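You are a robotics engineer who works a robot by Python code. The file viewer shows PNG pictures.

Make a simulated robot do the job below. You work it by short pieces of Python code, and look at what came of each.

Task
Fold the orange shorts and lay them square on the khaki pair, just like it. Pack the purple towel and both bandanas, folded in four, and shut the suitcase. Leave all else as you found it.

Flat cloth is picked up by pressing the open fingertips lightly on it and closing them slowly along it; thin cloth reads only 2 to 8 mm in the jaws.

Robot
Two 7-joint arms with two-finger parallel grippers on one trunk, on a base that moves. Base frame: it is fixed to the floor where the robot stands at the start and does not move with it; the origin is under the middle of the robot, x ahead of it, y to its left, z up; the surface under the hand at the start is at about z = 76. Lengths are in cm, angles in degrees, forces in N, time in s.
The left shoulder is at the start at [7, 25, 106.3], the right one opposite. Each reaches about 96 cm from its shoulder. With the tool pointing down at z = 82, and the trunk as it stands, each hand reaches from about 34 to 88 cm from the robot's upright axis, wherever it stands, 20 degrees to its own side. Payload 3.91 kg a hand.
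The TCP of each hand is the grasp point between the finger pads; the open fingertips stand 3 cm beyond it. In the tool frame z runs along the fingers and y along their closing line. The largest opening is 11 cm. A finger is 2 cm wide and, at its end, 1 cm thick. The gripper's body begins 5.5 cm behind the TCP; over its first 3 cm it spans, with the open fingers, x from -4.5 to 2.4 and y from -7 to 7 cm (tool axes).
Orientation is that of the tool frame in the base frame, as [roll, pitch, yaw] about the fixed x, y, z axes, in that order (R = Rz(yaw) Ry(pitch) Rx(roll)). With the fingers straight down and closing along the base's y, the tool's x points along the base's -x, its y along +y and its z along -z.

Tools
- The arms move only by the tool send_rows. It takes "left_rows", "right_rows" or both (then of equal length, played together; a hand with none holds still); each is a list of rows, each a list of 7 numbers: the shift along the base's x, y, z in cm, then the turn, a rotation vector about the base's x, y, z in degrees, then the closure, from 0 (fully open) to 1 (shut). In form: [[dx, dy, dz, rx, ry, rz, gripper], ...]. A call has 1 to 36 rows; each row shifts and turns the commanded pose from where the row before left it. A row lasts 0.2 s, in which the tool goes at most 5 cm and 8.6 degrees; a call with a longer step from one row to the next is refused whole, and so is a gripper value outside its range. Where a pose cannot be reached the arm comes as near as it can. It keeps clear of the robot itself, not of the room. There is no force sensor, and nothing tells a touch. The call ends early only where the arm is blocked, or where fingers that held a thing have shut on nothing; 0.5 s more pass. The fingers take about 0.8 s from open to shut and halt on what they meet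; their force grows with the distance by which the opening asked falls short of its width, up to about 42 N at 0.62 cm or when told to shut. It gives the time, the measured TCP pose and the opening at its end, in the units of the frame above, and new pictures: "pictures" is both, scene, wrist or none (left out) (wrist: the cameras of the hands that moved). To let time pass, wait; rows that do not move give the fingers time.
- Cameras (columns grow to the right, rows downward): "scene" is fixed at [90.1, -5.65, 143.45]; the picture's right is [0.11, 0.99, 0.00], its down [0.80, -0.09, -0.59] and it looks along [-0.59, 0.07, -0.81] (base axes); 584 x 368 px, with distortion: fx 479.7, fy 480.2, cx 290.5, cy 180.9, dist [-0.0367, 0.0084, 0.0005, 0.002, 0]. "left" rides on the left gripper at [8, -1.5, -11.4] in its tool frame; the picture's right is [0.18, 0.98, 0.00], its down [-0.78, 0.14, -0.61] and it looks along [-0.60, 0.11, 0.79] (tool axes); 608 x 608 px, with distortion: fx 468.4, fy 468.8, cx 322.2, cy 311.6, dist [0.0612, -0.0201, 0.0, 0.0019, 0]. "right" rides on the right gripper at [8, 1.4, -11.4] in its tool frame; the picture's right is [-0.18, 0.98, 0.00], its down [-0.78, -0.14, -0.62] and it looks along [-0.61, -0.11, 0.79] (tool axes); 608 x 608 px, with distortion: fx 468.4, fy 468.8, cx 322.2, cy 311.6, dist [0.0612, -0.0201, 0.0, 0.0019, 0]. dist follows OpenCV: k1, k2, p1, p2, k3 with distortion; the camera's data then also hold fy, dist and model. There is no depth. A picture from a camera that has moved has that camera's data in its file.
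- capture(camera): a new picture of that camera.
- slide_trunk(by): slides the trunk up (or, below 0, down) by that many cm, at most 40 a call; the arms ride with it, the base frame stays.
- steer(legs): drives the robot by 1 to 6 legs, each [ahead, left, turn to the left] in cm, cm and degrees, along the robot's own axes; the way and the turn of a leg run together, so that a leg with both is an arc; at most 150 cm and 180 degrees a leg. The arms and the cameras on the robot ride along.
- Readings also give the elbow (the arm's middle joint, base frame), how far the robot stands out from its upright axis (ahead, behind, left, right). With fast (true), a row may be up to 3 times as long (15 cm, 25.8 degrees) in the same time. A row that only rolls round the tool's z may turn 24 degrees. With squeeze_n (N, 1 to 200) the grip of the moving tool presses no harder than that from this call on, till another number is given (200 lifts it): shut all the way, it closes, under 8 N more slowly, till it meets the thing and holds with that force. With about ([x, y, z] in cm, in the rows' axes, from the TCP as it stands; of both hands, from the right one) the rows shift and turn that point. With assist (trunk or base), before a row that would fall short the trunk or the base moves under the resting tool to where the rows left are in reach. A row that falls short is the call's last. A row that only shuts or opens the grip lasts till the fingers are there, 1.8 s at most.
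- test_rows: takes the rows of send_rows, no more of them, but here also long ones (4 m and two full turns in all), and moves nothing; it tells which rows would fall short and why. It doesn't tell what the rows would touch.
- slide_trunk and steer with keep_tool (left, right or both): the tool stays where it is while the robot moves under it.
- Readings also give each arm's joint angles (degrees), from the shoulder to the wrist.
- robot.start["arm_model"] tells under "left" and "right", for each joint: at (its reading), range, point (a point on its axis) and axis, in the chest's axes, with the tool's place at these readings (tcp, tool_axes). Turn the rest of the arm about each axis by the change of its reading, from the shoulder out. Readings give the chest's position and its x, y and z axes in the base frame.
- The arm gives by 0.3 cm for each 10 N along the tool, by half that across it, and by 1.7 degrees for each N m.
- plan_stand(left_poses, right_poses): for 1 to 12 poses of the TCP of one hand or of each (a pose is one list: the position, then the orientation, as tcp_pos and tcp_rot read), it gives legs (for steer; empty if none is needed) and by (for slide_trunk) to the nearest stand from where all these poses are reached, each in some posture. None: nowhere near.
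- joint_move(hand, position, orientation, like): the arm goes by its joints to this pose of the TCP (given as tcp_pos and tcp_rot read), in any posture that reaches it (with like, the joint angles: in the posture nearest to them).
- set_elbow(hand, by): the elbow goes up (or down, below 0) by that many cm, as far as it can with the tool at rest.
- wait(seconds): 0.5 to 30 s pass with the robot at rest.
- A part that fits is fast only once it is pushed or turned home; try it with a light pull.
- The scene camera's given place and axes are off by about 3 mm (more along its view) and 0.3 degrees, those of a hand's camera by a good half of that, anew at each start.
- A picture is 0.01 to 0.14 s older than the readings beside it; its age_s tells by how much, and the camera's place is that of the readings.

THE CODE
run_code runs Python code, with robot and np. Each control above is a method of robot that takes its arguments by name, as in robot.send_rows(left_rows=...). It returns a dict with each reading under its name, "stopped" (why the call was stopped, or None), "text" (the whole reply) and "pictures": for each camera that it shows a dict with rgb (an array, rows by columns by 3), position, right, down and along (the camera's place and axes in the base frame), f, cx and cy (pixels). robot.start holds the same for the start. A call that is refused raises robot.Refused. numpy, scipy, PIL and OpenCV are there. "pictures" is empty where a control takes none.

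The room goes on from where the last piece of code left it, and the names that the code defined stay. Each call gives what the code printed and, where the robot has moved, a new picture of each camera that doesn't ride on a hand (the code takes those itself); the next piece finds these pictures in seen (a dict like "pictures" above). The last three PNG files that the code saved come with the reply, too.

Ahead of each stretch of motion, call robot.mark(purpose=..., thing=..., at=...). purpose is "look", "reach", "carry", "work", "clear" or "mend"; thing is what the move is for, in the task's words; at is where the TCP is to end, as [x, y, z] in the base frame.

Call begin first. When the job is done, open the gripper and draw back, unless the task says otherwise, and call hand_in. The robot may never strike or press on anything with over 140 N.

Request:
begin()

```text
The code runs in /workdir/runs/start0.
clock: 0.0
left_tcp_pos: [59.18, 15.64, 99.9]
left_tcp_rot: [-179.8, 0.0, -179.8]
left_finger_gap: 11.01
left_joint angles: [103.6, 36.2, -89.5, 96.9, 101.9, -96.9, 61.7]
left_elbow: [39.49, 47.0, 114.09]
right_tcp_pos: [44.83, -22.76, 90.57]
right_tcp_rot: [-179.7, -0.4, 179.8]
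right_finger_gap: 11.01
right_joint angles: [85.4, 55.5, -78.5, 127.4, -87.3, 98.1, -107.9]
right_elbow: [31.3, -56.8, 104.69]
trunk travel left (down, up): [-49.8, 44.2]
robot x, y, heading: [0.13, -0.26, 0.1]
stands out: [64.0, 29.0, 54.0, 64.0]
chest position: [0.41, -0.04, 106.22]
chest axes: [[1.0, 0.0, -0.0038], [0.0, 1.0, 0.0004], [0.0038, -0.0004, 1.0]]
at 0 s; pictures: scene
```

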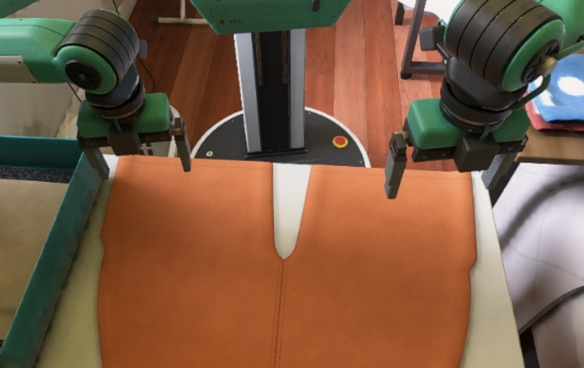

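```python
from PIL import Image
import json
print(robot.start.keys())
for k,v in robot.start.items():
    if k not in('pictures',): print(k, v)
def save(p,name,scale=1):
    im=Image.fromarray(p['rgb'])
    if scale!=1: im=im.resize((int(im.width*scale),int(im.height*scale)),Image.LANCZOS)
    im.save(name)
P={}
for c in ['scene','left','right']:
    r=robot.capture(camera=c)
    p=r['pictures'][c]; P[c]=p
    print(c,{k:v for k,v in p.items() if k!='rgb'})
    save(p,c+'0.png',2 if c=='scene' else 1.5)
```

```text
dict_keys(['stopped', 'text', 'clock', 'left_tcp_pos', 'left_tcp_rot', 'left_finger_gap', 'left_joint angles', 'left_elbow', 'right_tcp_pos', 'right_tcp_rot', 'right_finger_gap', 'right_joint angles', 'right_elbow', 'trunk travel left (down, up)', 'robot x, y, heading', 'stands out', 'chest position', 'chest axes', 'pictures', 'arm_model'])
stopped None
text clock: 0.0
left_tcp_pos: [59.18, 15.64, 99.9]
left_tcp_rot: [-179.8, 0.0, -179.8]
left_finger_gap: 11.01
left_joint angles: [103.6, 36.2, -89.5, 96.9, 101.9, -96.9, 61.7]
left_elbow: [39.49, 47.0, 114.09]
right_tcp_pos: [44.83, -22.76, 90.57]
right_tcp_rot: [-179.7, -0.4, 179.8]
right_finger_gap: 11.01
right_joint angles: [85.4, 55.5, -78.5, 127.4, -87.3, 98.1, -107.9]
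right_elbow: [31.3, -56.8, 104.69]
trunk travel left (down, up): [-49.8, 44.2]
robot x, y, heading: [0.13, -0.26, 0.1]
stands out: [64.0, 29.0, 54.0, 64.0]
chest position: [0.41, -0.04, 106.22]
chest axes: [[1.0, 0.0, -0.0038], [0.0, 1.0, 0.0004], [0.0038, -0.0004, 1.0]]
clock 0.0
left_tcp_pos [59.18, 15.64, 99.9]
left_tcp_rot [-179.8, 0.0, -179.8]
left_finger_gap 11.01
left_joint angles [103.6, 36.2, -89.5, 96.9, 101.9, -96.9, 61.7]
left_elbow [39.49, 47.0, 114.09]
right_tcp_pos [44.83, -22.76, 90.57]
right_tcp_rot [-179.7, -0.4, 179.8]
right_finger_gap 11.01
right_joint angles [85.4, 55.5, -78.5, 127.4, -87.3, 98.1, -107.9]
right_elbow [31.3, -56.8, 104.69]
trunk travel left (down, up) [-49.8, 44.2]
robot x, y, heading [0.13, -0.26, 0.1]
stands out [64.0, 29.0, 54.0, 64.0]
chest position [0.41, -0.04, 106.22]
chest axes [[1.0, 0.0, -0.0038], [0.0, 1.0, 0.0004], [0.0038, -0.0004, 1.0]]
arm_model {'left': {'at': [103.6, 36.23, -89.45, 96.92, 101.91, -96.89, 61.72], 'range': [[-66.0, 170.0], [-23.0, 147.0], [-147.0, 147.0], [2.0, 144.0], [-164.0, 164.0], [-115.0, 115.0], [-172.0, 172.0]], 'point': [[6.59, 17.48, 0.05], [6.59, 25.04, 0.05], [15.99, 32.13, 2.36], [39.07, 47.07, 8.05], [46.36, 37.73, 9.96], [58.26, 15.79, 13.14], [58.3, 15.77, 7.64]], 'axis': [[0.0, -1.0, 0.0004], [-0.2388, 0.0004, 0.9711], [-0.7833, -0.5911, -0.1924], [0.2443, -0.0081, -0.9697], [-0.4731, 0.8719, -0.1264], [-0.8787, -0.4774, -0.0045], [-0.0071, 0.0035, 1.0]], 'slides': [False, False, False, False, False, False, False], 'tcp': [58.4, 15.72, -5.86], 'tool_axes': [[-1.0, -0.0042, -0.0071], [-0.0041, 1.0, -0.0035], [0.0071, -0.0035, -1.0]]}, 'right': {'at': [85.44, 55.46, -78.49, 127.43, -87.26, 98.07, -107.9], 'range': [[-66.0, 170.0], [-23.0, 147.0], [-147.0, 147.0], [2.0, 144.0], [-164.0, 164.0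], [-115.0, 115.0], [-172.0, 172.0]], 'point': [[6.59, -17.4, 0.07], [6.59, -24.96, 0.07], [13.38, -34.84, -0.44], [30.85, -56.8, -1.36], [36.38, -46.28, 0.34], [44.12, -22.58, 3.75], [44.12, -22.61, -1.75]], 'axis': [[0.0, -1.0, 0.0004], [-0.0756, -0.0004, -0.9971], [0.5654, -0.8237, -0.0425], [-0.0899, -0.1128, 0.9895], [0.3075, 0.9419, 0.1353], [-0.9505, 0.3107, -0.0026], [0.0008, -0.0057, -1.0]], 'slides': [False, False, False, False, False, False, False], 'tcp': [44.13, -22.69, -15.25], 'tool_axes': [[-1.0, 0.0035, -0.0008], [0.0035, 1.0, -0.0057], [0.0008, -0.0057, -1.0]]}}
scene {'position': array([ 90.1 ,  -5.65, 143.45]), 'right': array([0.1106, 0.9939, 0.    ]), 'down': array([ 0.8002, -0.089 , -0.5931]), 'along': array([-0.5895,  0.0656, -0.8051]), 'f': 479.7, 'cx': 290.5, 'cy': 180.9, 'fy': 480.2, 'dist': array([-0.0367,  0.0084,  0.0005,  0.002 ,  0.    ]), 'model': 'radial', 'age_s': 0.06}
left {'position': array([ 51.26,  14.24, 111.27]), 'right': array([-0.1824,  0.9832, -0.0029]), 'down': array([0.776 , 0.1457, 0.6137]), 'along': array([ 0.6038,  0.1097, -0.7895]), 'f': 468.4, 'cx': 322.2, 'cy': 311.6, 'fy': 468.8, 'dist': array([ 0.0612, -0.0201,  0.    ,  0.0019,  0.    ]), 'model': 'radial', 'age_s': 0.036}
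right {'position': array([ 36.98, -21.3 , 101.97]), 'right': array([ 0.1814,  0.9834, -0.0065]), 'down': array([ 0.7799, -0.1399,  0.61  ]), 'along': array([ 0.5989, -0.1157, -0.7924]), 'f': 468.4, 'cx': 322.2, 'cy': 311.6, 'fy': 468.8, 'dist': array([ 0.0612, -0.0201,  0.    ,  0.0019,  0.    ]), 'model': 'radial', 'age_s': 0.053}
at 0 s; pictures: scene0.png, left0.png, right0.png
```

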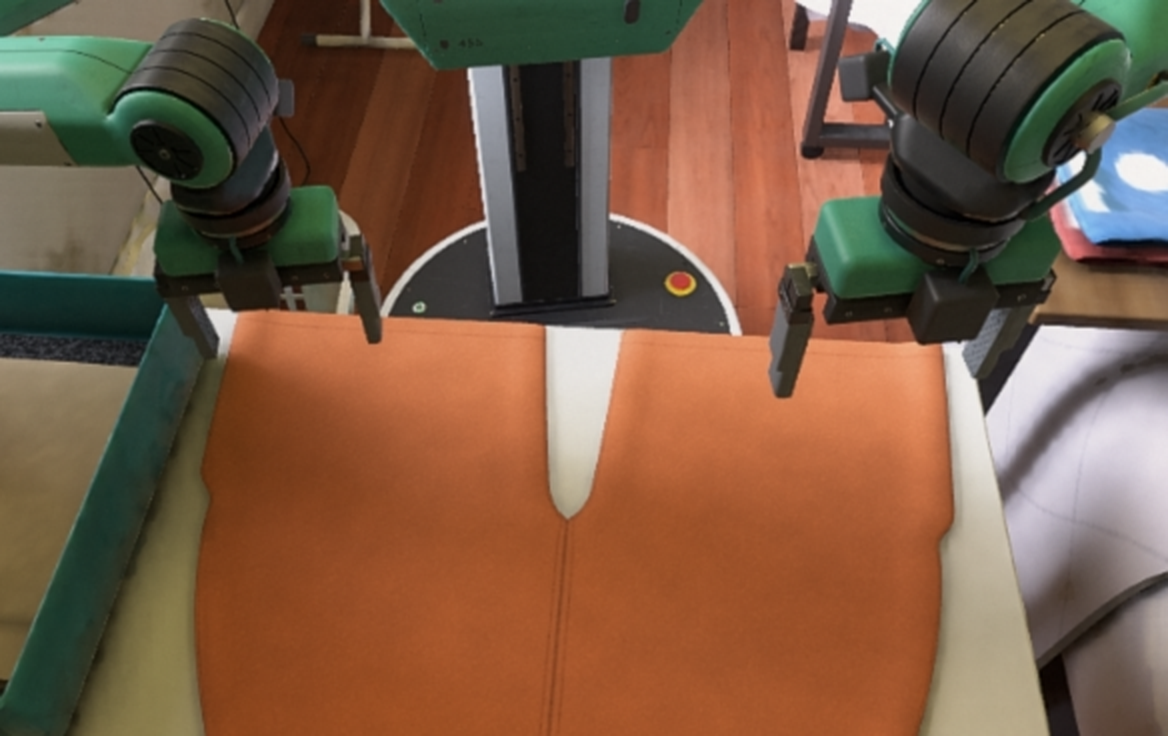

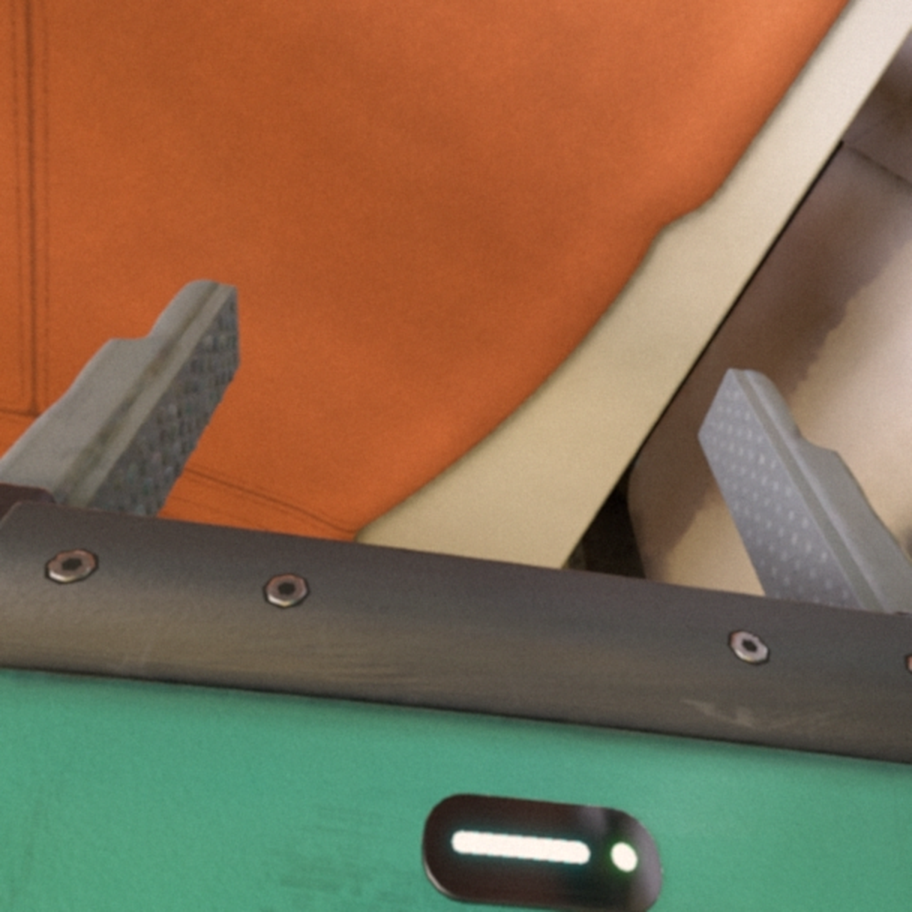

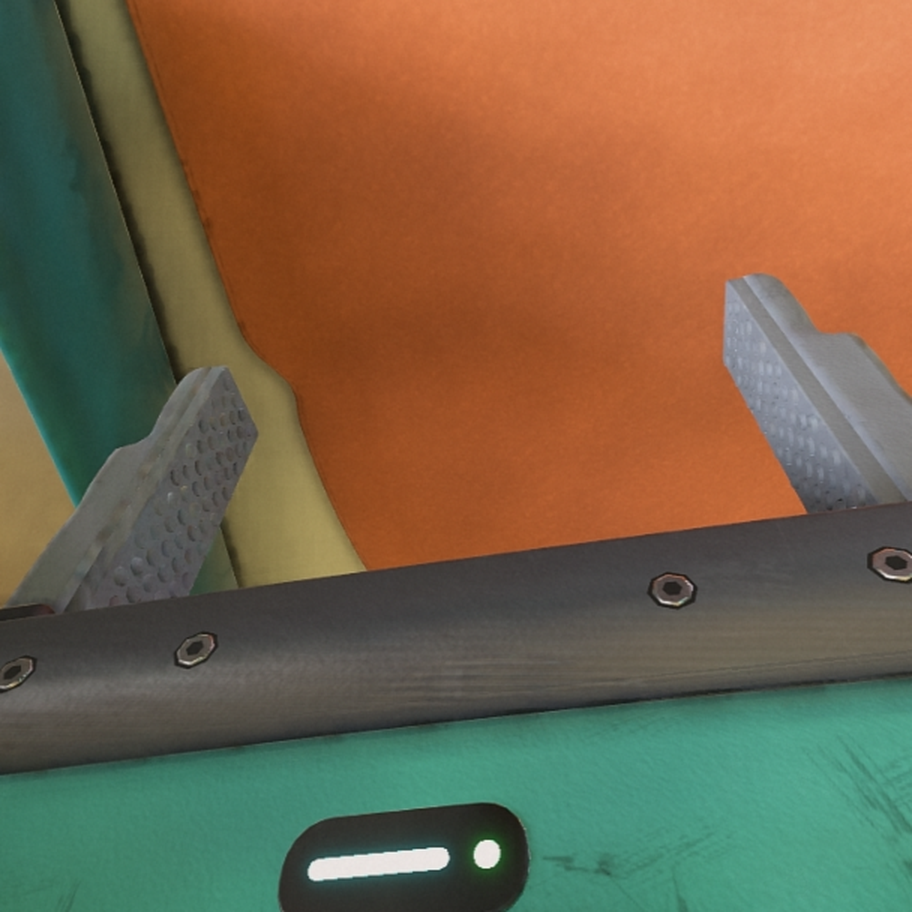

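```python
import cv2
from scipy.spatial.transform import Rotation as Rot
np.set_printoptions(precision=2,suppress=True,linewidth=160)
def Kof(p): return np.array([[p['f'],0,p['cx']],[0,p.get('fy',p['f']),p['cy']],[0,0,1.]])
def Rof(p):
    R=np.array([p['right'],p['down'],p['along']],float); u,s,vt=np.linalg.svd(R); return u@vt
def ray(p,u,v):
    n=cv2.undistortPoints(np.array([[[u,v]]],float),Kof(p),np.array(p['dist'],float))[0,0]
    d=Rof(p).T@np.array([n[0],n[1],1.]); return d/np.linalg.norm(d)
def onz(p,u,v,z):
    d=ray(p,u,v); o=np.array(p['position'],float); return o+d*(z-o[2])/d[2]
def proj(p,X):
    X=np.atleast_2d(np.array(X,float)); Y=(X-np.array(p['position']))@Rof(p).T
    uv,_=cv2.projectPoints(Y,np.zeros(3),np.zeros(3),Kof(p),np.array(p['dist'],float)); return uv[:,0]
def tri(obs):
    A=np.zeros((3,3));b=np.zeros(3);L=[]
    for p,u,v in obs:
        d=ray(p,u,v);o=np.array(p['position'],float);M=np.eye(3)-np.outer(d,d);A+=M;b+=M@o;L.append((M,o))
    X=np.linalg.solve(A,b); return X,[round(float(np.linalg.norm(M@(X-o))),2) for M,o in L]
def ortho(p,z,x0,x1,y0,y1,s=10,grid=10):
    # top view: up=+x, left=+y
    xs=np.arange(x1,x0,-1/s); ys=np.arange(y1,y0,-1/s)
    X,Y=np.meshgrid(xs,ys,indexing='ij'); W=np.stack([X,Y,np.full_like(X,z)],-1).reshape(-1,3)
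    C=(W-np.array(p['position']))@Rof(p).T
    ok=C[:,2]>1; C[~ok,2]=1
    a=C[:,0]/C[:,2]; b=C[:,1]/C[:,2]; r2=a*a+b*b; k1,k2,p1,p2,k3=p['dist']
    ok&=r2<1.3
    f=1+k1*r2+k2*r2*r2
    u=(a*f+2*p1*a*b+p2*(r2+2*a*a))*p['f']+p['cx']; v=(b*f+p1*(r2+2*b*b)+2*p2*a*b)*p.get('fy',p['f'])+p['cy']
    u[~ok]=-10; v[~ok]=-10
    im=cv2.remap(p['rgb'],u.reshape(X.shape).astype(np.float32),v.reshape(X.shape).astype(np.float32),cv2.INTER_CUBIC)
    im=np.ascontiguousarray(im)
    if grid:
        ov=im.copy()
        for x in np.arange(np.ceil(x0/grid)*grid,x1+.01,grid):
            r=int(round((x1-x)*s)); cv2.line(ov,(0,r),(im.shape[1],r),(255,255,255),1); cv2.putText(im,'%g'%x,(2,r-2),0,0.45,(0,255,255),1); cv2.putText(ov,'%g'%x,(2,r-2),0,0.45,(0,255,255),1)
        for y in np.arange(np.ceil(y0/grid)*grid,y1+.01,grid):
            c=int(round((y1-y)*s)); cv2.line(ov,(c,0),(c,im.shape[0]),(255,255,255),1); cv2.putText(im,'%g'%y,(c+2,12),0,0.45,(0,255,255),1); cv2.putText(ov,'%g'%y,(c+2,12),0,0.45,(0,255,255),1)
        im=cv2.addWeighted(im,0.7,ov,0.3,0)
    return im
def sv(a,name): Image.fromarray(a).save(name)
S0=P['scene']
sv(ortho(S0,76,-10,90,-70,70,8),'o.png')
print('notch L',tri([(S0,944/2,537/2),(P['left'],668/1.5,225/1.5)]))
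print('notch R',tri([(S0,211/2,492/2),(P['right'],292/1.5,385/1.5)]))
a=np.hstack([ortho(P['left'],76,35,100,-10,50,9),ortho(P['right'],76,35,100,-55,5,9)]); sv(a,'o2.png')
```

```text
notch L (array([61.16, 25.01, 77.51]), [0.12, 0.12])
notch R (array([ 50.42, -31.45,  76.53]), [0.61, 0.61])
at 0 s; pictures: o.png, o2.png
```

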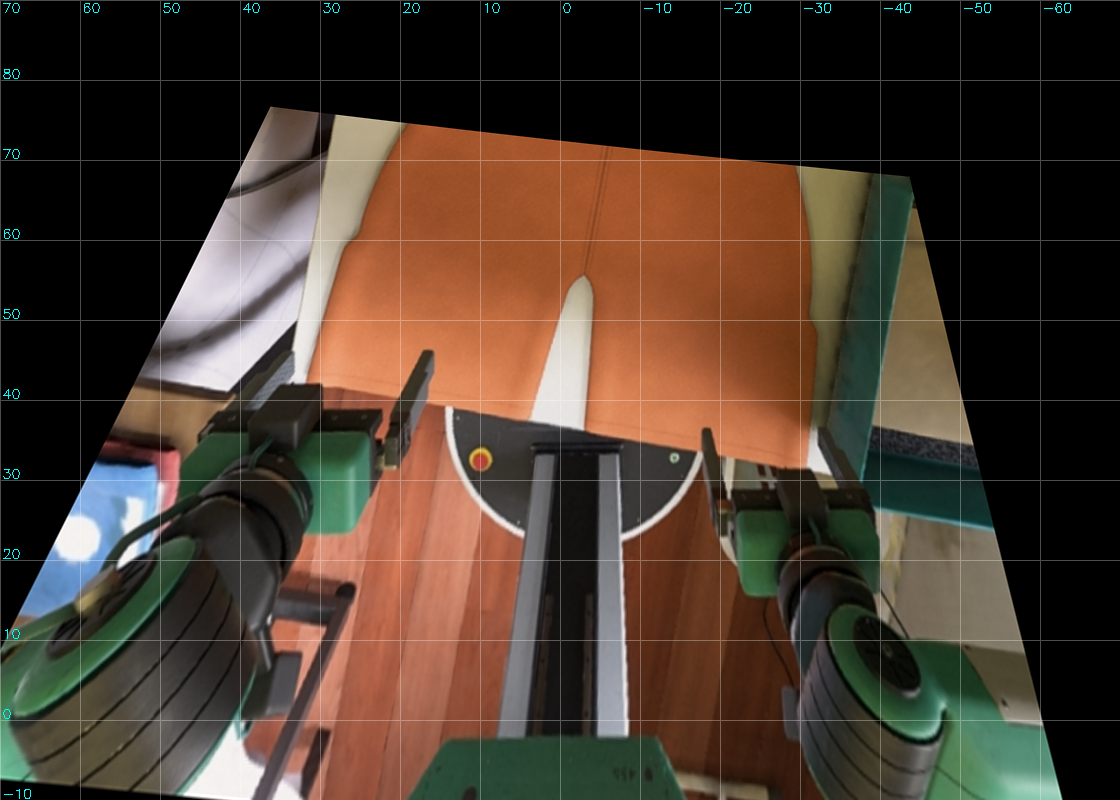

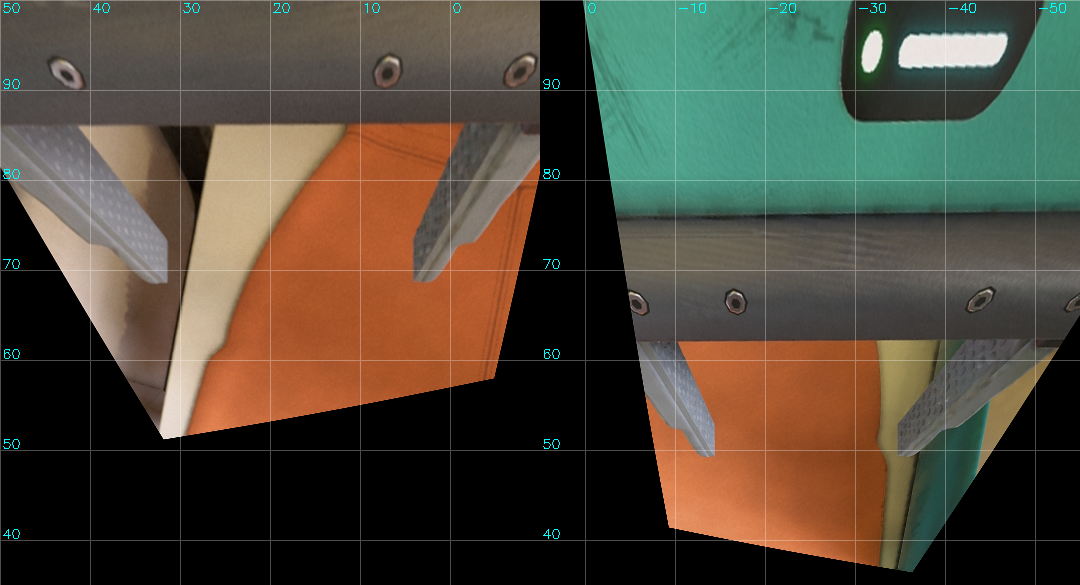

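```python
R0=Rot.from_euler('xyz',[180,0,180],degrees=True)
def RZ(a): return Rot.from_euler('z',a,degrees=True)
def RY(a): return Rot.from_euler('y',a,degrees=True)
def RX(a): return Rot.from_euler('x',a,degrees=True)
def ori(yaw=0,pitch=0,roll=0): return RZ(yaw)*RY(pitch)*RX(roll)*R0   # pitch<0: fingers lean to +x ; roll>0: fingers lean to +y
ST=dict(robot.start); G={'left':0.,'right':0.}
def pose(h): return np.array(ST[h+'_tcp_pos'],float),Rot.from_euler('xyz',ST[h+'_tcp_rot'],degrees=True)
def upd(r,quiet=False):
    global ST
    for k,v in r.items():
        if k!='pictures': ST[k]=v
    if not quiet:
        print('t',r.get('clock'),'stopped',r.get('stopped'))
        for h in('left','right'): print(' ',h,ST[h+'_tcp_pos'],ST[h+'_tcp_rot'],'gap',ST[h+'_finger_gap'],'J',ST[h+'_joint angles'],'elb',ST[h+'_elbow'])
    return r
def build(wl,wr,v=4.0,w=7.5,start=None):
    # wl, wr: lists of waypoints (pos,rot,grip[,n]); None entries keep the value
    W={'left':wl,'right':wr}; hs=[h for h in W if W[h]]
    cur={h:(list(start[h]) if start and h in start else [*pose(h),G[h]]) for h in hs}; rows={h:[] for h in hs}
    for i in range(max(len(W[h]) for h in hs)):
        n=1;T={}
        for h in hs:
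            wp=W[h][i] if i<len(W[h]) and W[h][i] is not None else (None,None,None)
            p=cur[h][0] if wp[0] is None else np.array(wp[0],float); R=cur[h][1] if wp[1] is None else wp[1]; g=cur[h][2] if wp[2] is None else wp[2]
            dp=p-cur[h][0]; rv=(R*cur[h][1].inv()).as_rotvec(degrees=True)
            n=max(n,int(np.ceil(np.linalg.norm(dp)/v-1e-6)),int(np.ceil(np.linalg.norm(rv)/w-1e-6)),wp[3] if len(wp)>3 else 1)
            T[h]=(dp,rv,cur[h][2],g); cur[h]=[p,R,g]
        for h in hs:
            dp,rv,g0,g1=T[h]
            for k in range(n): rows[h].append([*map(float,dp/n),*map(float,rv/n),float(np.clip(g0+(g1-g0)*(k+1)/n,0,1))])
    return rows,cur
def test(wl=None,wr=None,**k):
    rows,cur=build(wl,wr,**k); n=len(next(iter(rows.values())))
    if n>36: rows,cur=build(wl,wr,v=50,w=60,start=k.get('start'))
    r=robot.test_rows(**{h+'_rows':x for h,x in rows.items()}); print(n,'rows:',r['text']); return r
def go(wl=None,wr=None,v=4.0,w=7.5,start=None,quiet=False,**kw):
    rows,cur=build(wl,wr,v,w,start); n=len(next(iter(rows.values())))
    for a in range(0,n,36):
        r=robot.send_rows(**{h+'_rows':x[a:a+36] for h,x in rows.items()},pictures='none',**kw)
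        for h in rows: G[h]=rows[h][min(a+36,n)-1][6]
        upd(r,quiet or a+36<n and not r['stopped'])
        if r['stopped']: print(r['text']); break
    return r
PICS={}
def cap(c,name=None,scale=1.5,rot=True):
    p=robot.capture(camera=c)['pictures'][c]
    if name:
        PICS[name]=p; save(p,name+'.png',scale)
    return p
wl=[([42,14,127],ori(0),0)]; wr=[([35,-40,127],ori(-20),0)]
test(wl,wr)
```

```text
11 rows: right hand would fall short: row 10, 11 (row 10: joint 1, 6 at its end (1 is at the shoulder); short by 0.9 cm and 0.0 degrees; another posture of the arm reaches the last pose; with assist the robot looks for a place from which the rows are in reach)
at 0 s; pictures: scene
```

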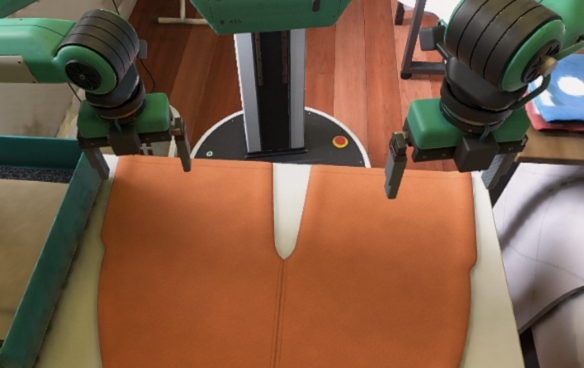

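```python
wl=[([42,12,122],ori(0),0)]; wr=[([37,-40,121],ori(-22,-4),0)]
r=test(wl,wr)
if 'short' not in r['text']:
    robot.mark(purpose='look',thing='suitcase, khaki shorts and orange shorts',at=[37,-40,121])
    go(wl,wr)
    cap('left','L1');cap('right','R1')
```

```text
9 rows: every row is in reach
t 3.2 stopped None
  left [41.77, 12.14, 122.12] [-179.9, 0.1, -179.9] gap 11.01 J [132.4, 34.6, -86.0, 103.8, 132.0, -106.6, 77.1] elb [32.0, 46.08, 129.3]
  right [36.83, -40.0, 121.11] [-179.9, 3.9, 157.8] gap 11.01 J [167.7, 68.0, -123.4, 111.9, -53.6, 115.6, -114.0] elb [11.6, -61.51, 122.18]
at 3 s; pictures: scene, L1.png, R1.png
```

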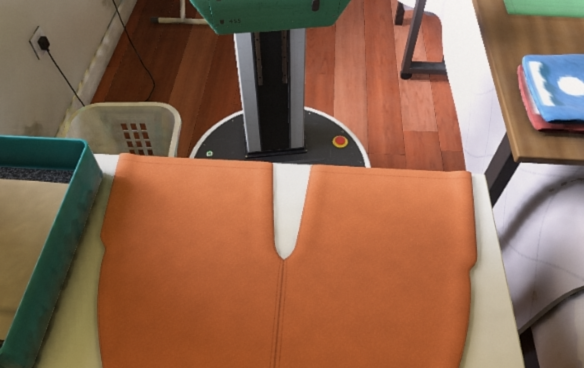

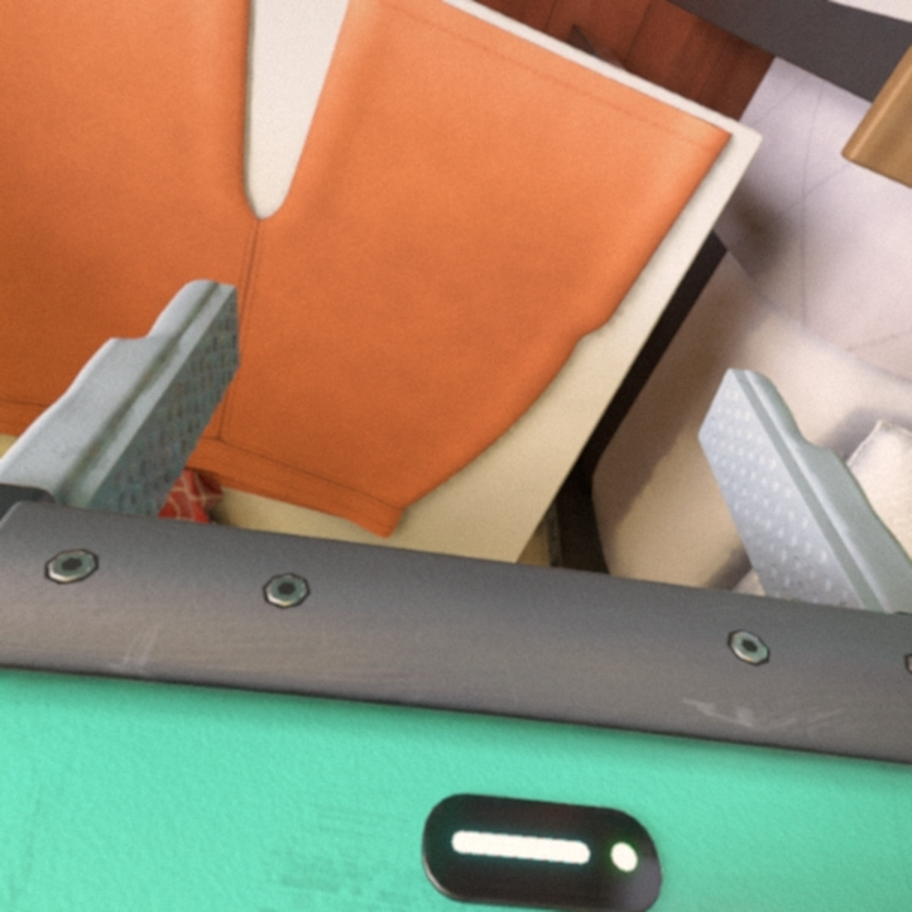

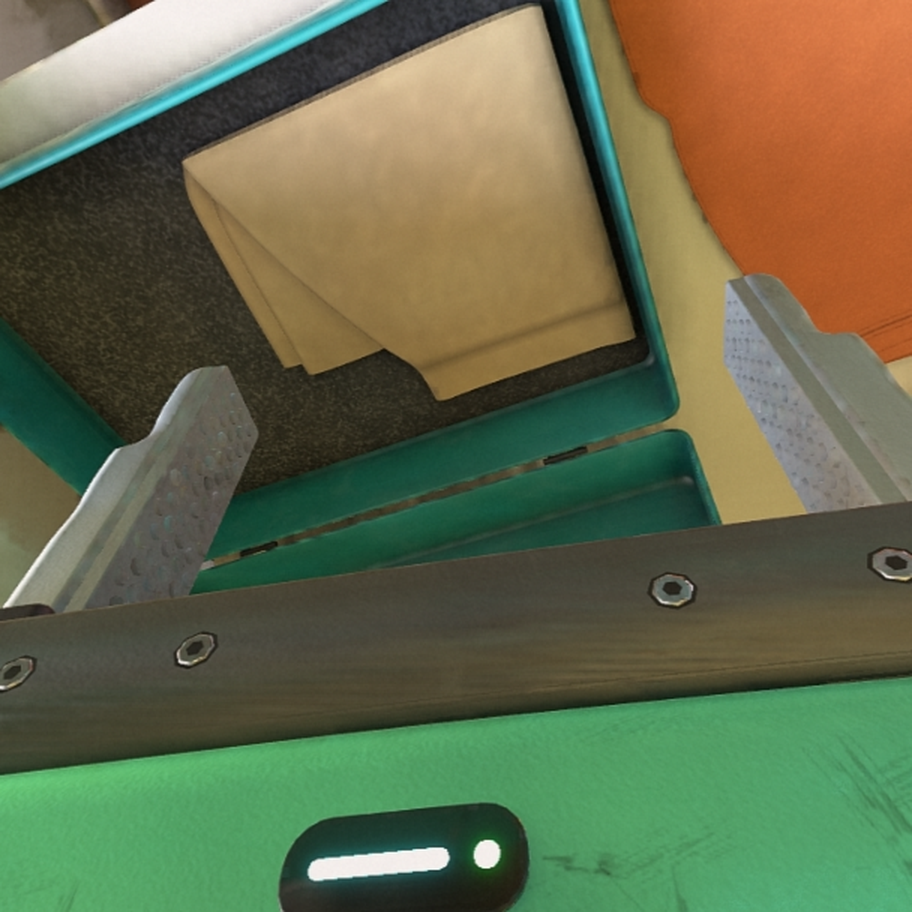

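```python
PICS['S1']=seen['scene']
sv(ortho(PICS['R1'],79,15,100,-110,-10,11),'o.png')
sv(ortho(PICS['L1'],77,25,110,-40,60,11),'o2.png')
save(PICS['S1'],'S1.png',2.5)
```

```text
at 3 s; pictures: o.png, o2.png, S1.png
```

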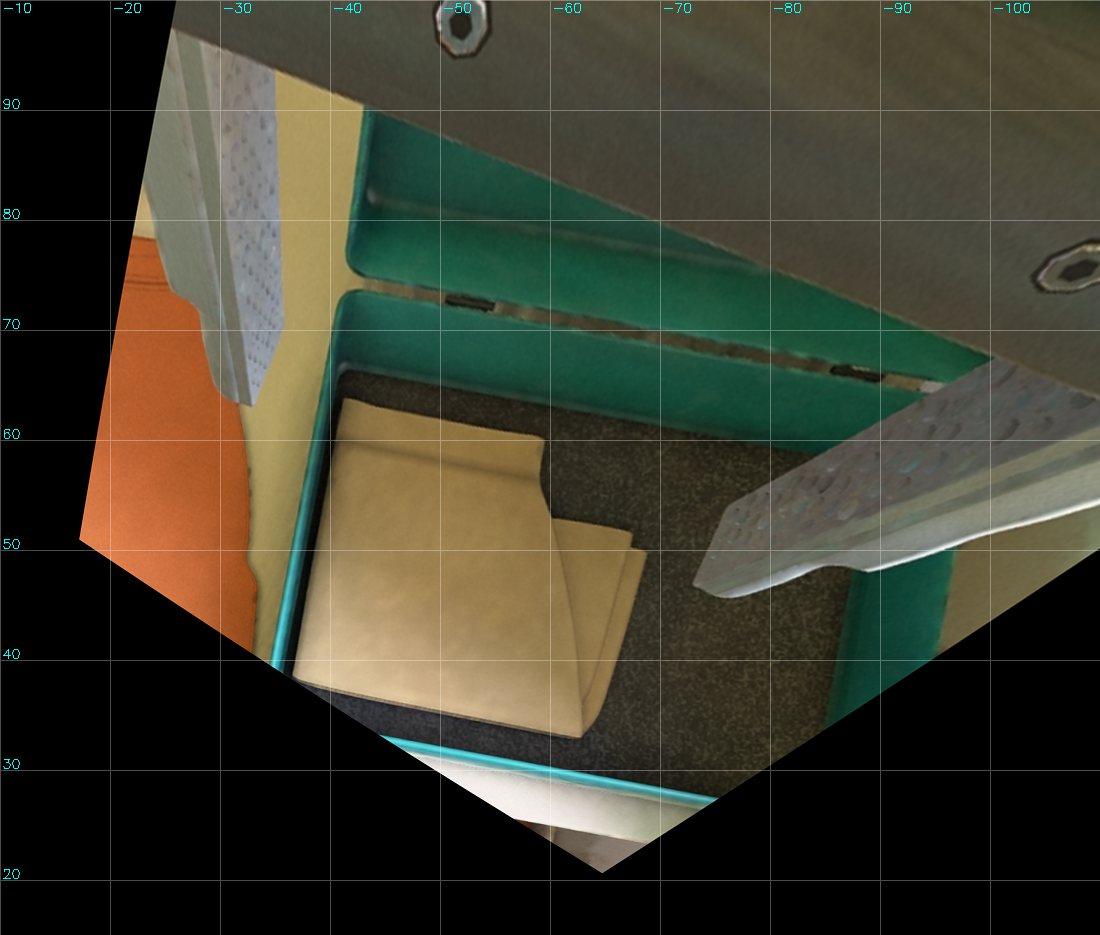

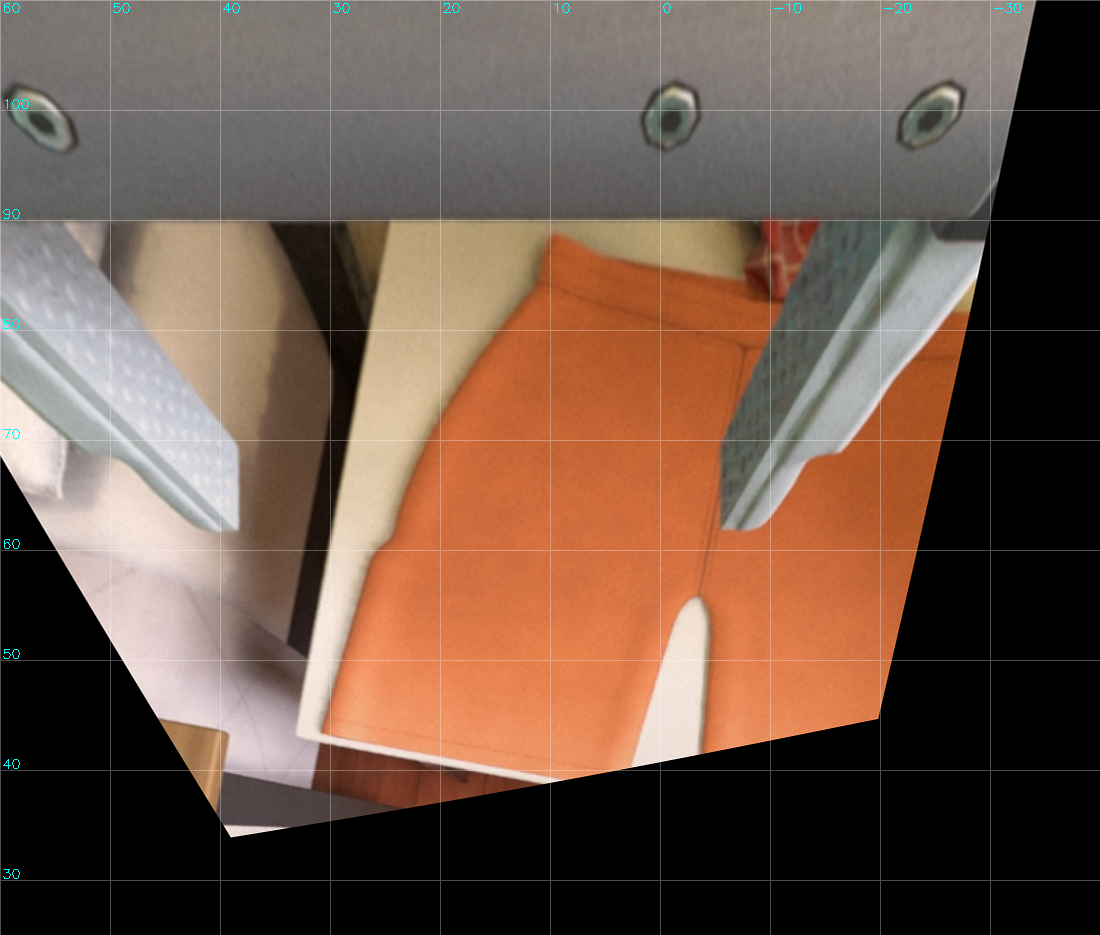

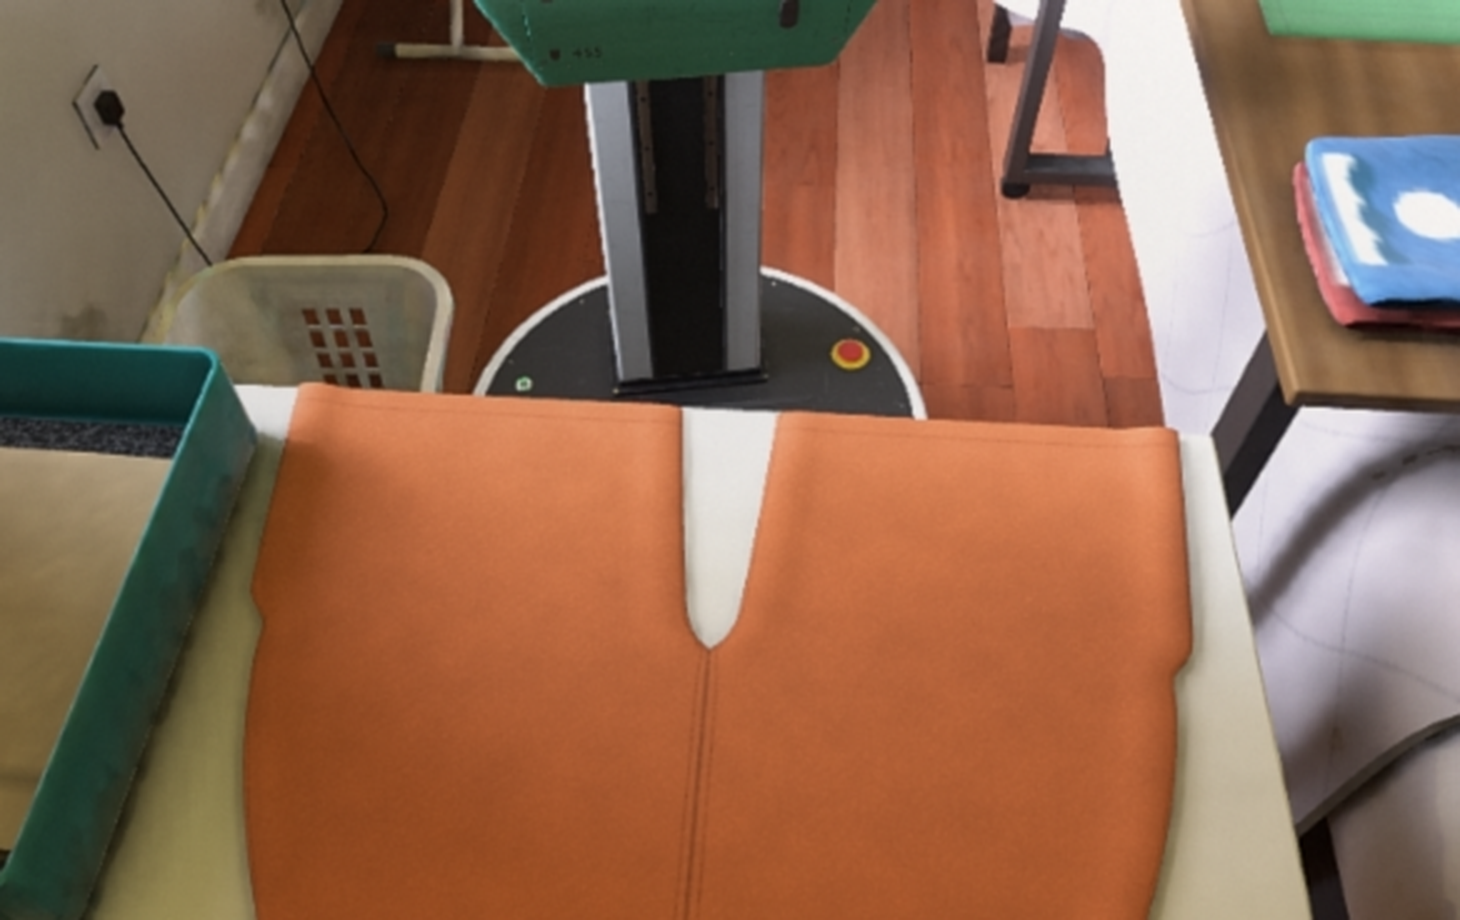

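```python
wl=[([48,10,124],ori(-8,-27),0)]; wr=[([40,-44,123],ori(-32,-30),0)]
r=test(wl,wr)
if 'short' not in r['text']:
    robot.mark(purpose='look',thing='purple towel, bandanas and suitcase lid',at=[48,10,124])
    go(wl,wr)
    cap('left','L2');cap('right','R2')
```

```text
4 rows: every row is in reach
t 5.2 stopped None
  left [48.18, 9.89, 123.84] [179.8, 26.6, 171.9] gap 11.01 J [132.9, 33.9, -84.9, 106.3, 108.1, -96.3, 67.3] elb [32.0, 45.7, 129.7]
  right [40.05, -43.98, 122.92] [-179.8, 30.0, 148.4] gap 11.01 J [159.7, 72.9, -108.8, 117.1, -80.3, 115.2, -111.1] elb [12.29, -62.73, 118.79]
at 5 s; pictures: scene, L2.png, R2.png
```

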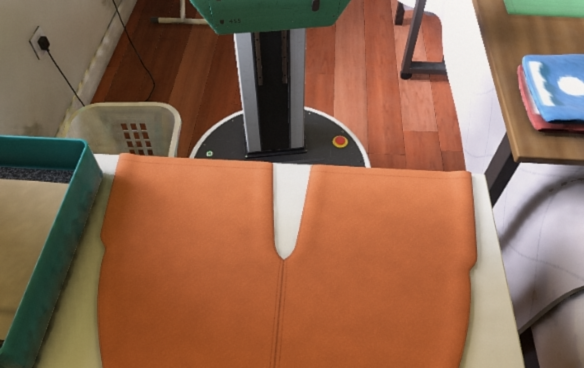

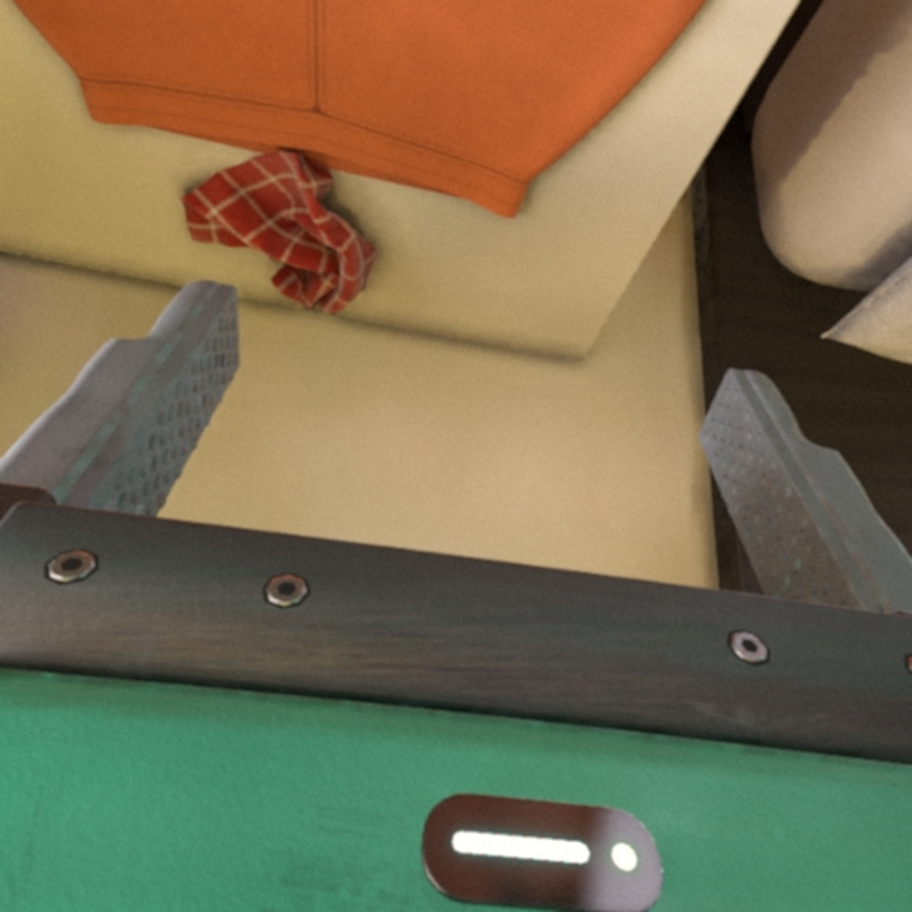

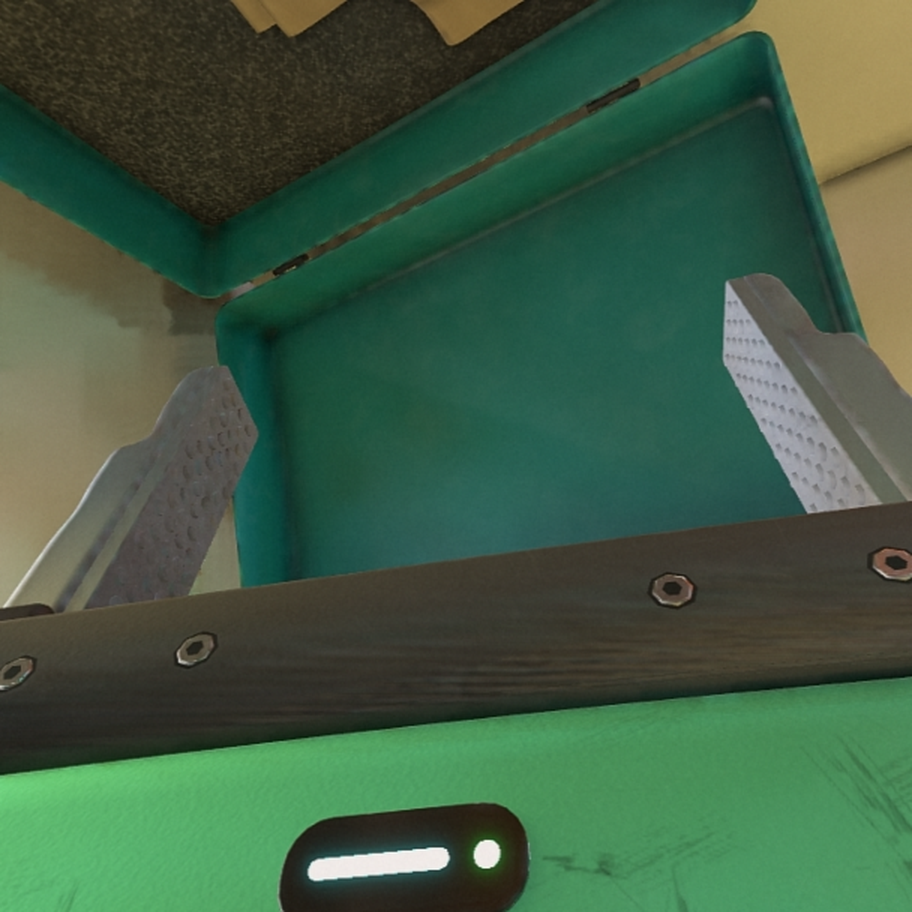

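```python
sv(ortho(PICS['L2'],77,60,115,-45,40,12),'o2.png')
for wl in ([([25,36,123],ori(95,-10),0)],[([28,30,123],ori(100,-10),0)],[([22,40,123],ori(100,-5),0)]):
    r=test(wl,None)
```

```text
14 rows: left hand would fall short: row 12, 13, 14 (row 12: joint 1, 6 at its end (1 is at the shoulder); short by 2.6 cm and 7.0 degrees; another posture of the arm reaches the last pose; with assist the robot looks for a place from which the rows are in reach)
15 rows: left hand would fall short: row 15 (row 15: joint 1, 6 at its end (1 is at the shoulder); short by 1.4 cm and 5.0 degrees; another posture of the arm reaches the last pose; with assist the robot looks for a place from which the rows are in reach)
15 rows: left hand would fall short: row 11, 12, 13, 14, 15 (row 11: joint 1, 6 at its end (1 is at the shoulder); short by 0.9 cm and 2.0 degrees; another posture of the arm reaches the last pose; with assist the robot looks for a place from which the rows are in reach)
at 5 s; pictures: scene, o2.png
```

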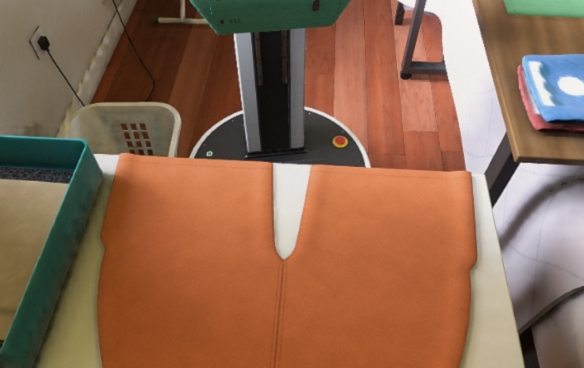

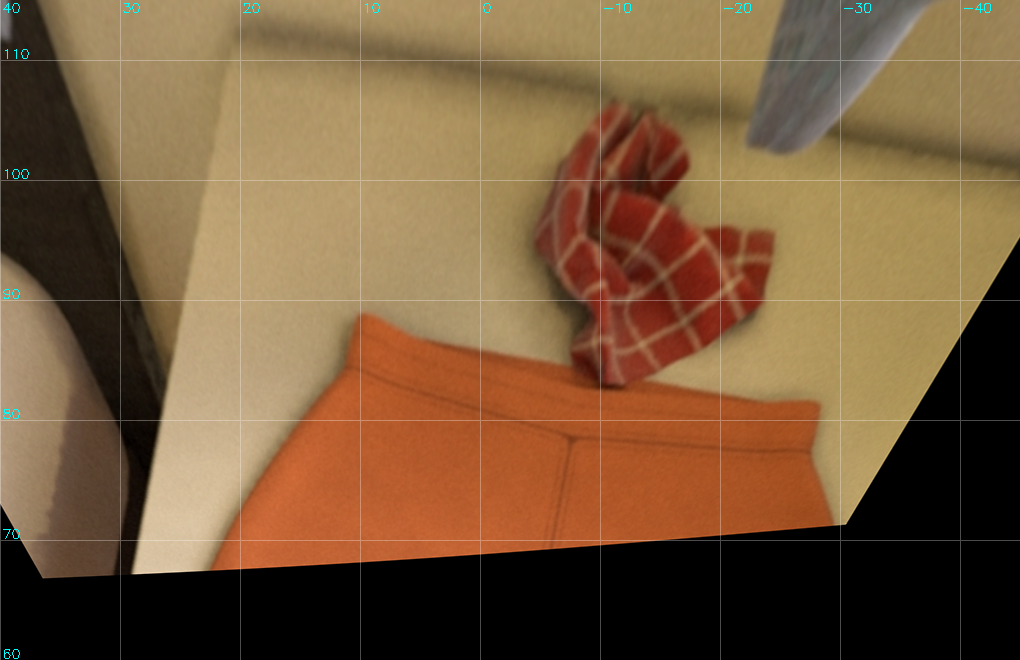

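```python
for wl in ([([34,36,121],ori(105,-10),0)],[([36,38,119],ori(105,-10),0)],[([38,38,117],ori(105,-10),0)]):
    r=test(wl,None)
    if 'short' not in r['text']:
        robot.mark(purpose='look',thing='purple towel and bandanas on the side table',at=wl[0][0])
        go(wl,None); cap('left','L3'); break
```

```text
16 rows: left hand would fall short: row 16 (row 16: joint 1, 6 at its end (1 is at the shoulder); short by 1.5 cm and 5.0 degrees; another posture of the arm reaches the last pose; with assist the robot looks for a place from which the rows are in reach)
16 rows: left hand would fall short: row 16 (row 16: joint 1, 6 at its end (1 is at the shoulder); short by 0.4 cm and 1.0 degrees; another posture of the arm reaches the last pose; with assist the robot looks for a place from which the rows are in reach)
16 rows: every row is in reach
t 9.5 stopped None
  left [37.9, 38.07, 117.1] [-179.8, 10.4, -74.9] gap 11.01 J [162.5, 63.5, -125.7, 116.0, 124.0, -115.2, 151.6] elb [13.89, 60.1, 124.39]
  right [40.06, -43.89, 122.96] [-179.7, 30.0, 148.4] gap 11.01 J [159.6, 72.9, -108.9, 117.2, -80.4, 115.1, -111.1] elb [12.29, -62.73, 118.79]
at 9 s; pictures: scene, L3.png
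```

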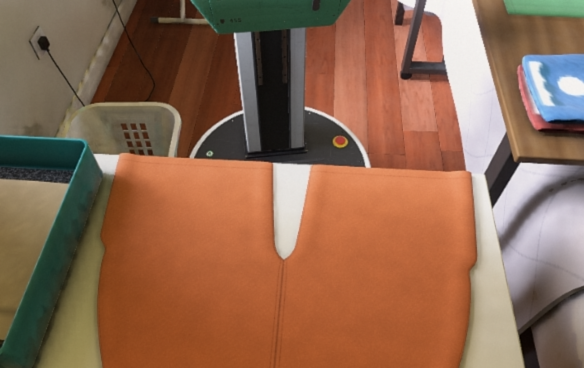

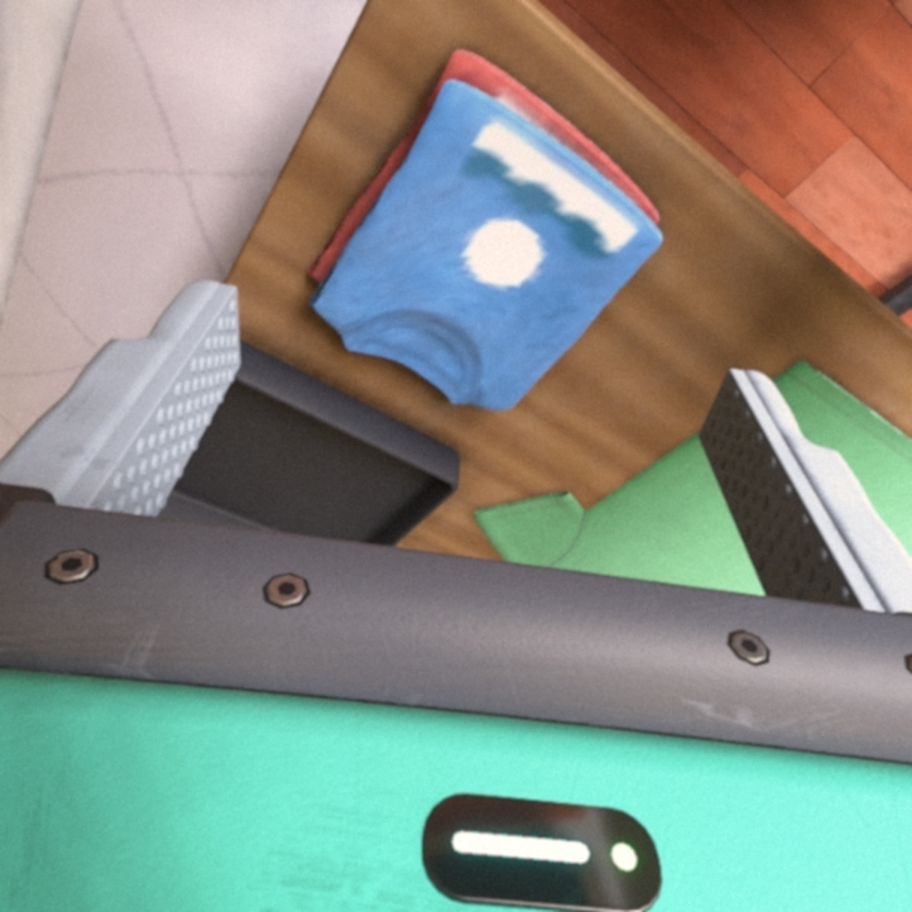

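```python
S1=PICS['S1']
for uv in [(150,330),(230,250),(340,10)]: print(onz(S1,uv[0]/2.5,uv[1]/2.5,0))
print('basket',[onz(S1,u/2.5,v/2.5,35) for u,v in[(230,258),(440,262),(440,380)]])
for wr in ([([42,-58,119],ori(-85,-20),0)],[([44,-58,115],ori(-85,-20),0)],[([48,-55,115],ori(-85,-25),0)]):
    r=test(None,wr)
    if 'short' not in r['text']:
        robot.mark(purpose='look',thing='purple towel and bandanas beyond the suitcase',at=wr[0][0])
        go(None,wr); cap('right','R3'); break
```

```text
[-49.82 -84.39   0.  ]
[-67.11 -73.82   0.  ]
[-136.6   -60.92    0.  ]
basket [array([-27.26, -56.98,  35.  ]), array([-23.33, -29.85,  35.  ]), array([ -3.55, -29.21,  35.  ])]
8 rows: right hand would fall short: row 3, 4, 5, 6, 7, 8 (row 3: joint 1, 6 at its end (1 is at the shoulder); short by 1.5 cm and 6.0 degrees; another posture of the arm reaches the last pose; with assist the robot looks for a place from which the rows are in reach)
8 rows: right hand would fall short: row 5, 7 (row 5: joint 1, 6 at its end (1 is at the shoulder); short by 2.1 cm and 7.0 degrees; another posture of the arm reaches the last pose; with assist the robot looks for a place from which the rows are in reach)
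8 rows: every row is in reach
t 11.6 stopped None
  left [37.81, 38.08, 117.17] [-179.8, 10.4, -75.0] gap 11.01 J [162.6, 63.5, -125.6, 116.1, 124.0, -115.3, 151.6] elb [13.89, 60.1, 124.39]
  right [47.91, -55.12, 115.03] [179.6, 25.2, 94.8] gap 11.01 J [153.9, 68.8, -128.9, 100.4, -92.0, 115.7, -76.8] elb [15.1, -61.7, 120.11]
at 12 s; pictures: scene, R3.png
```

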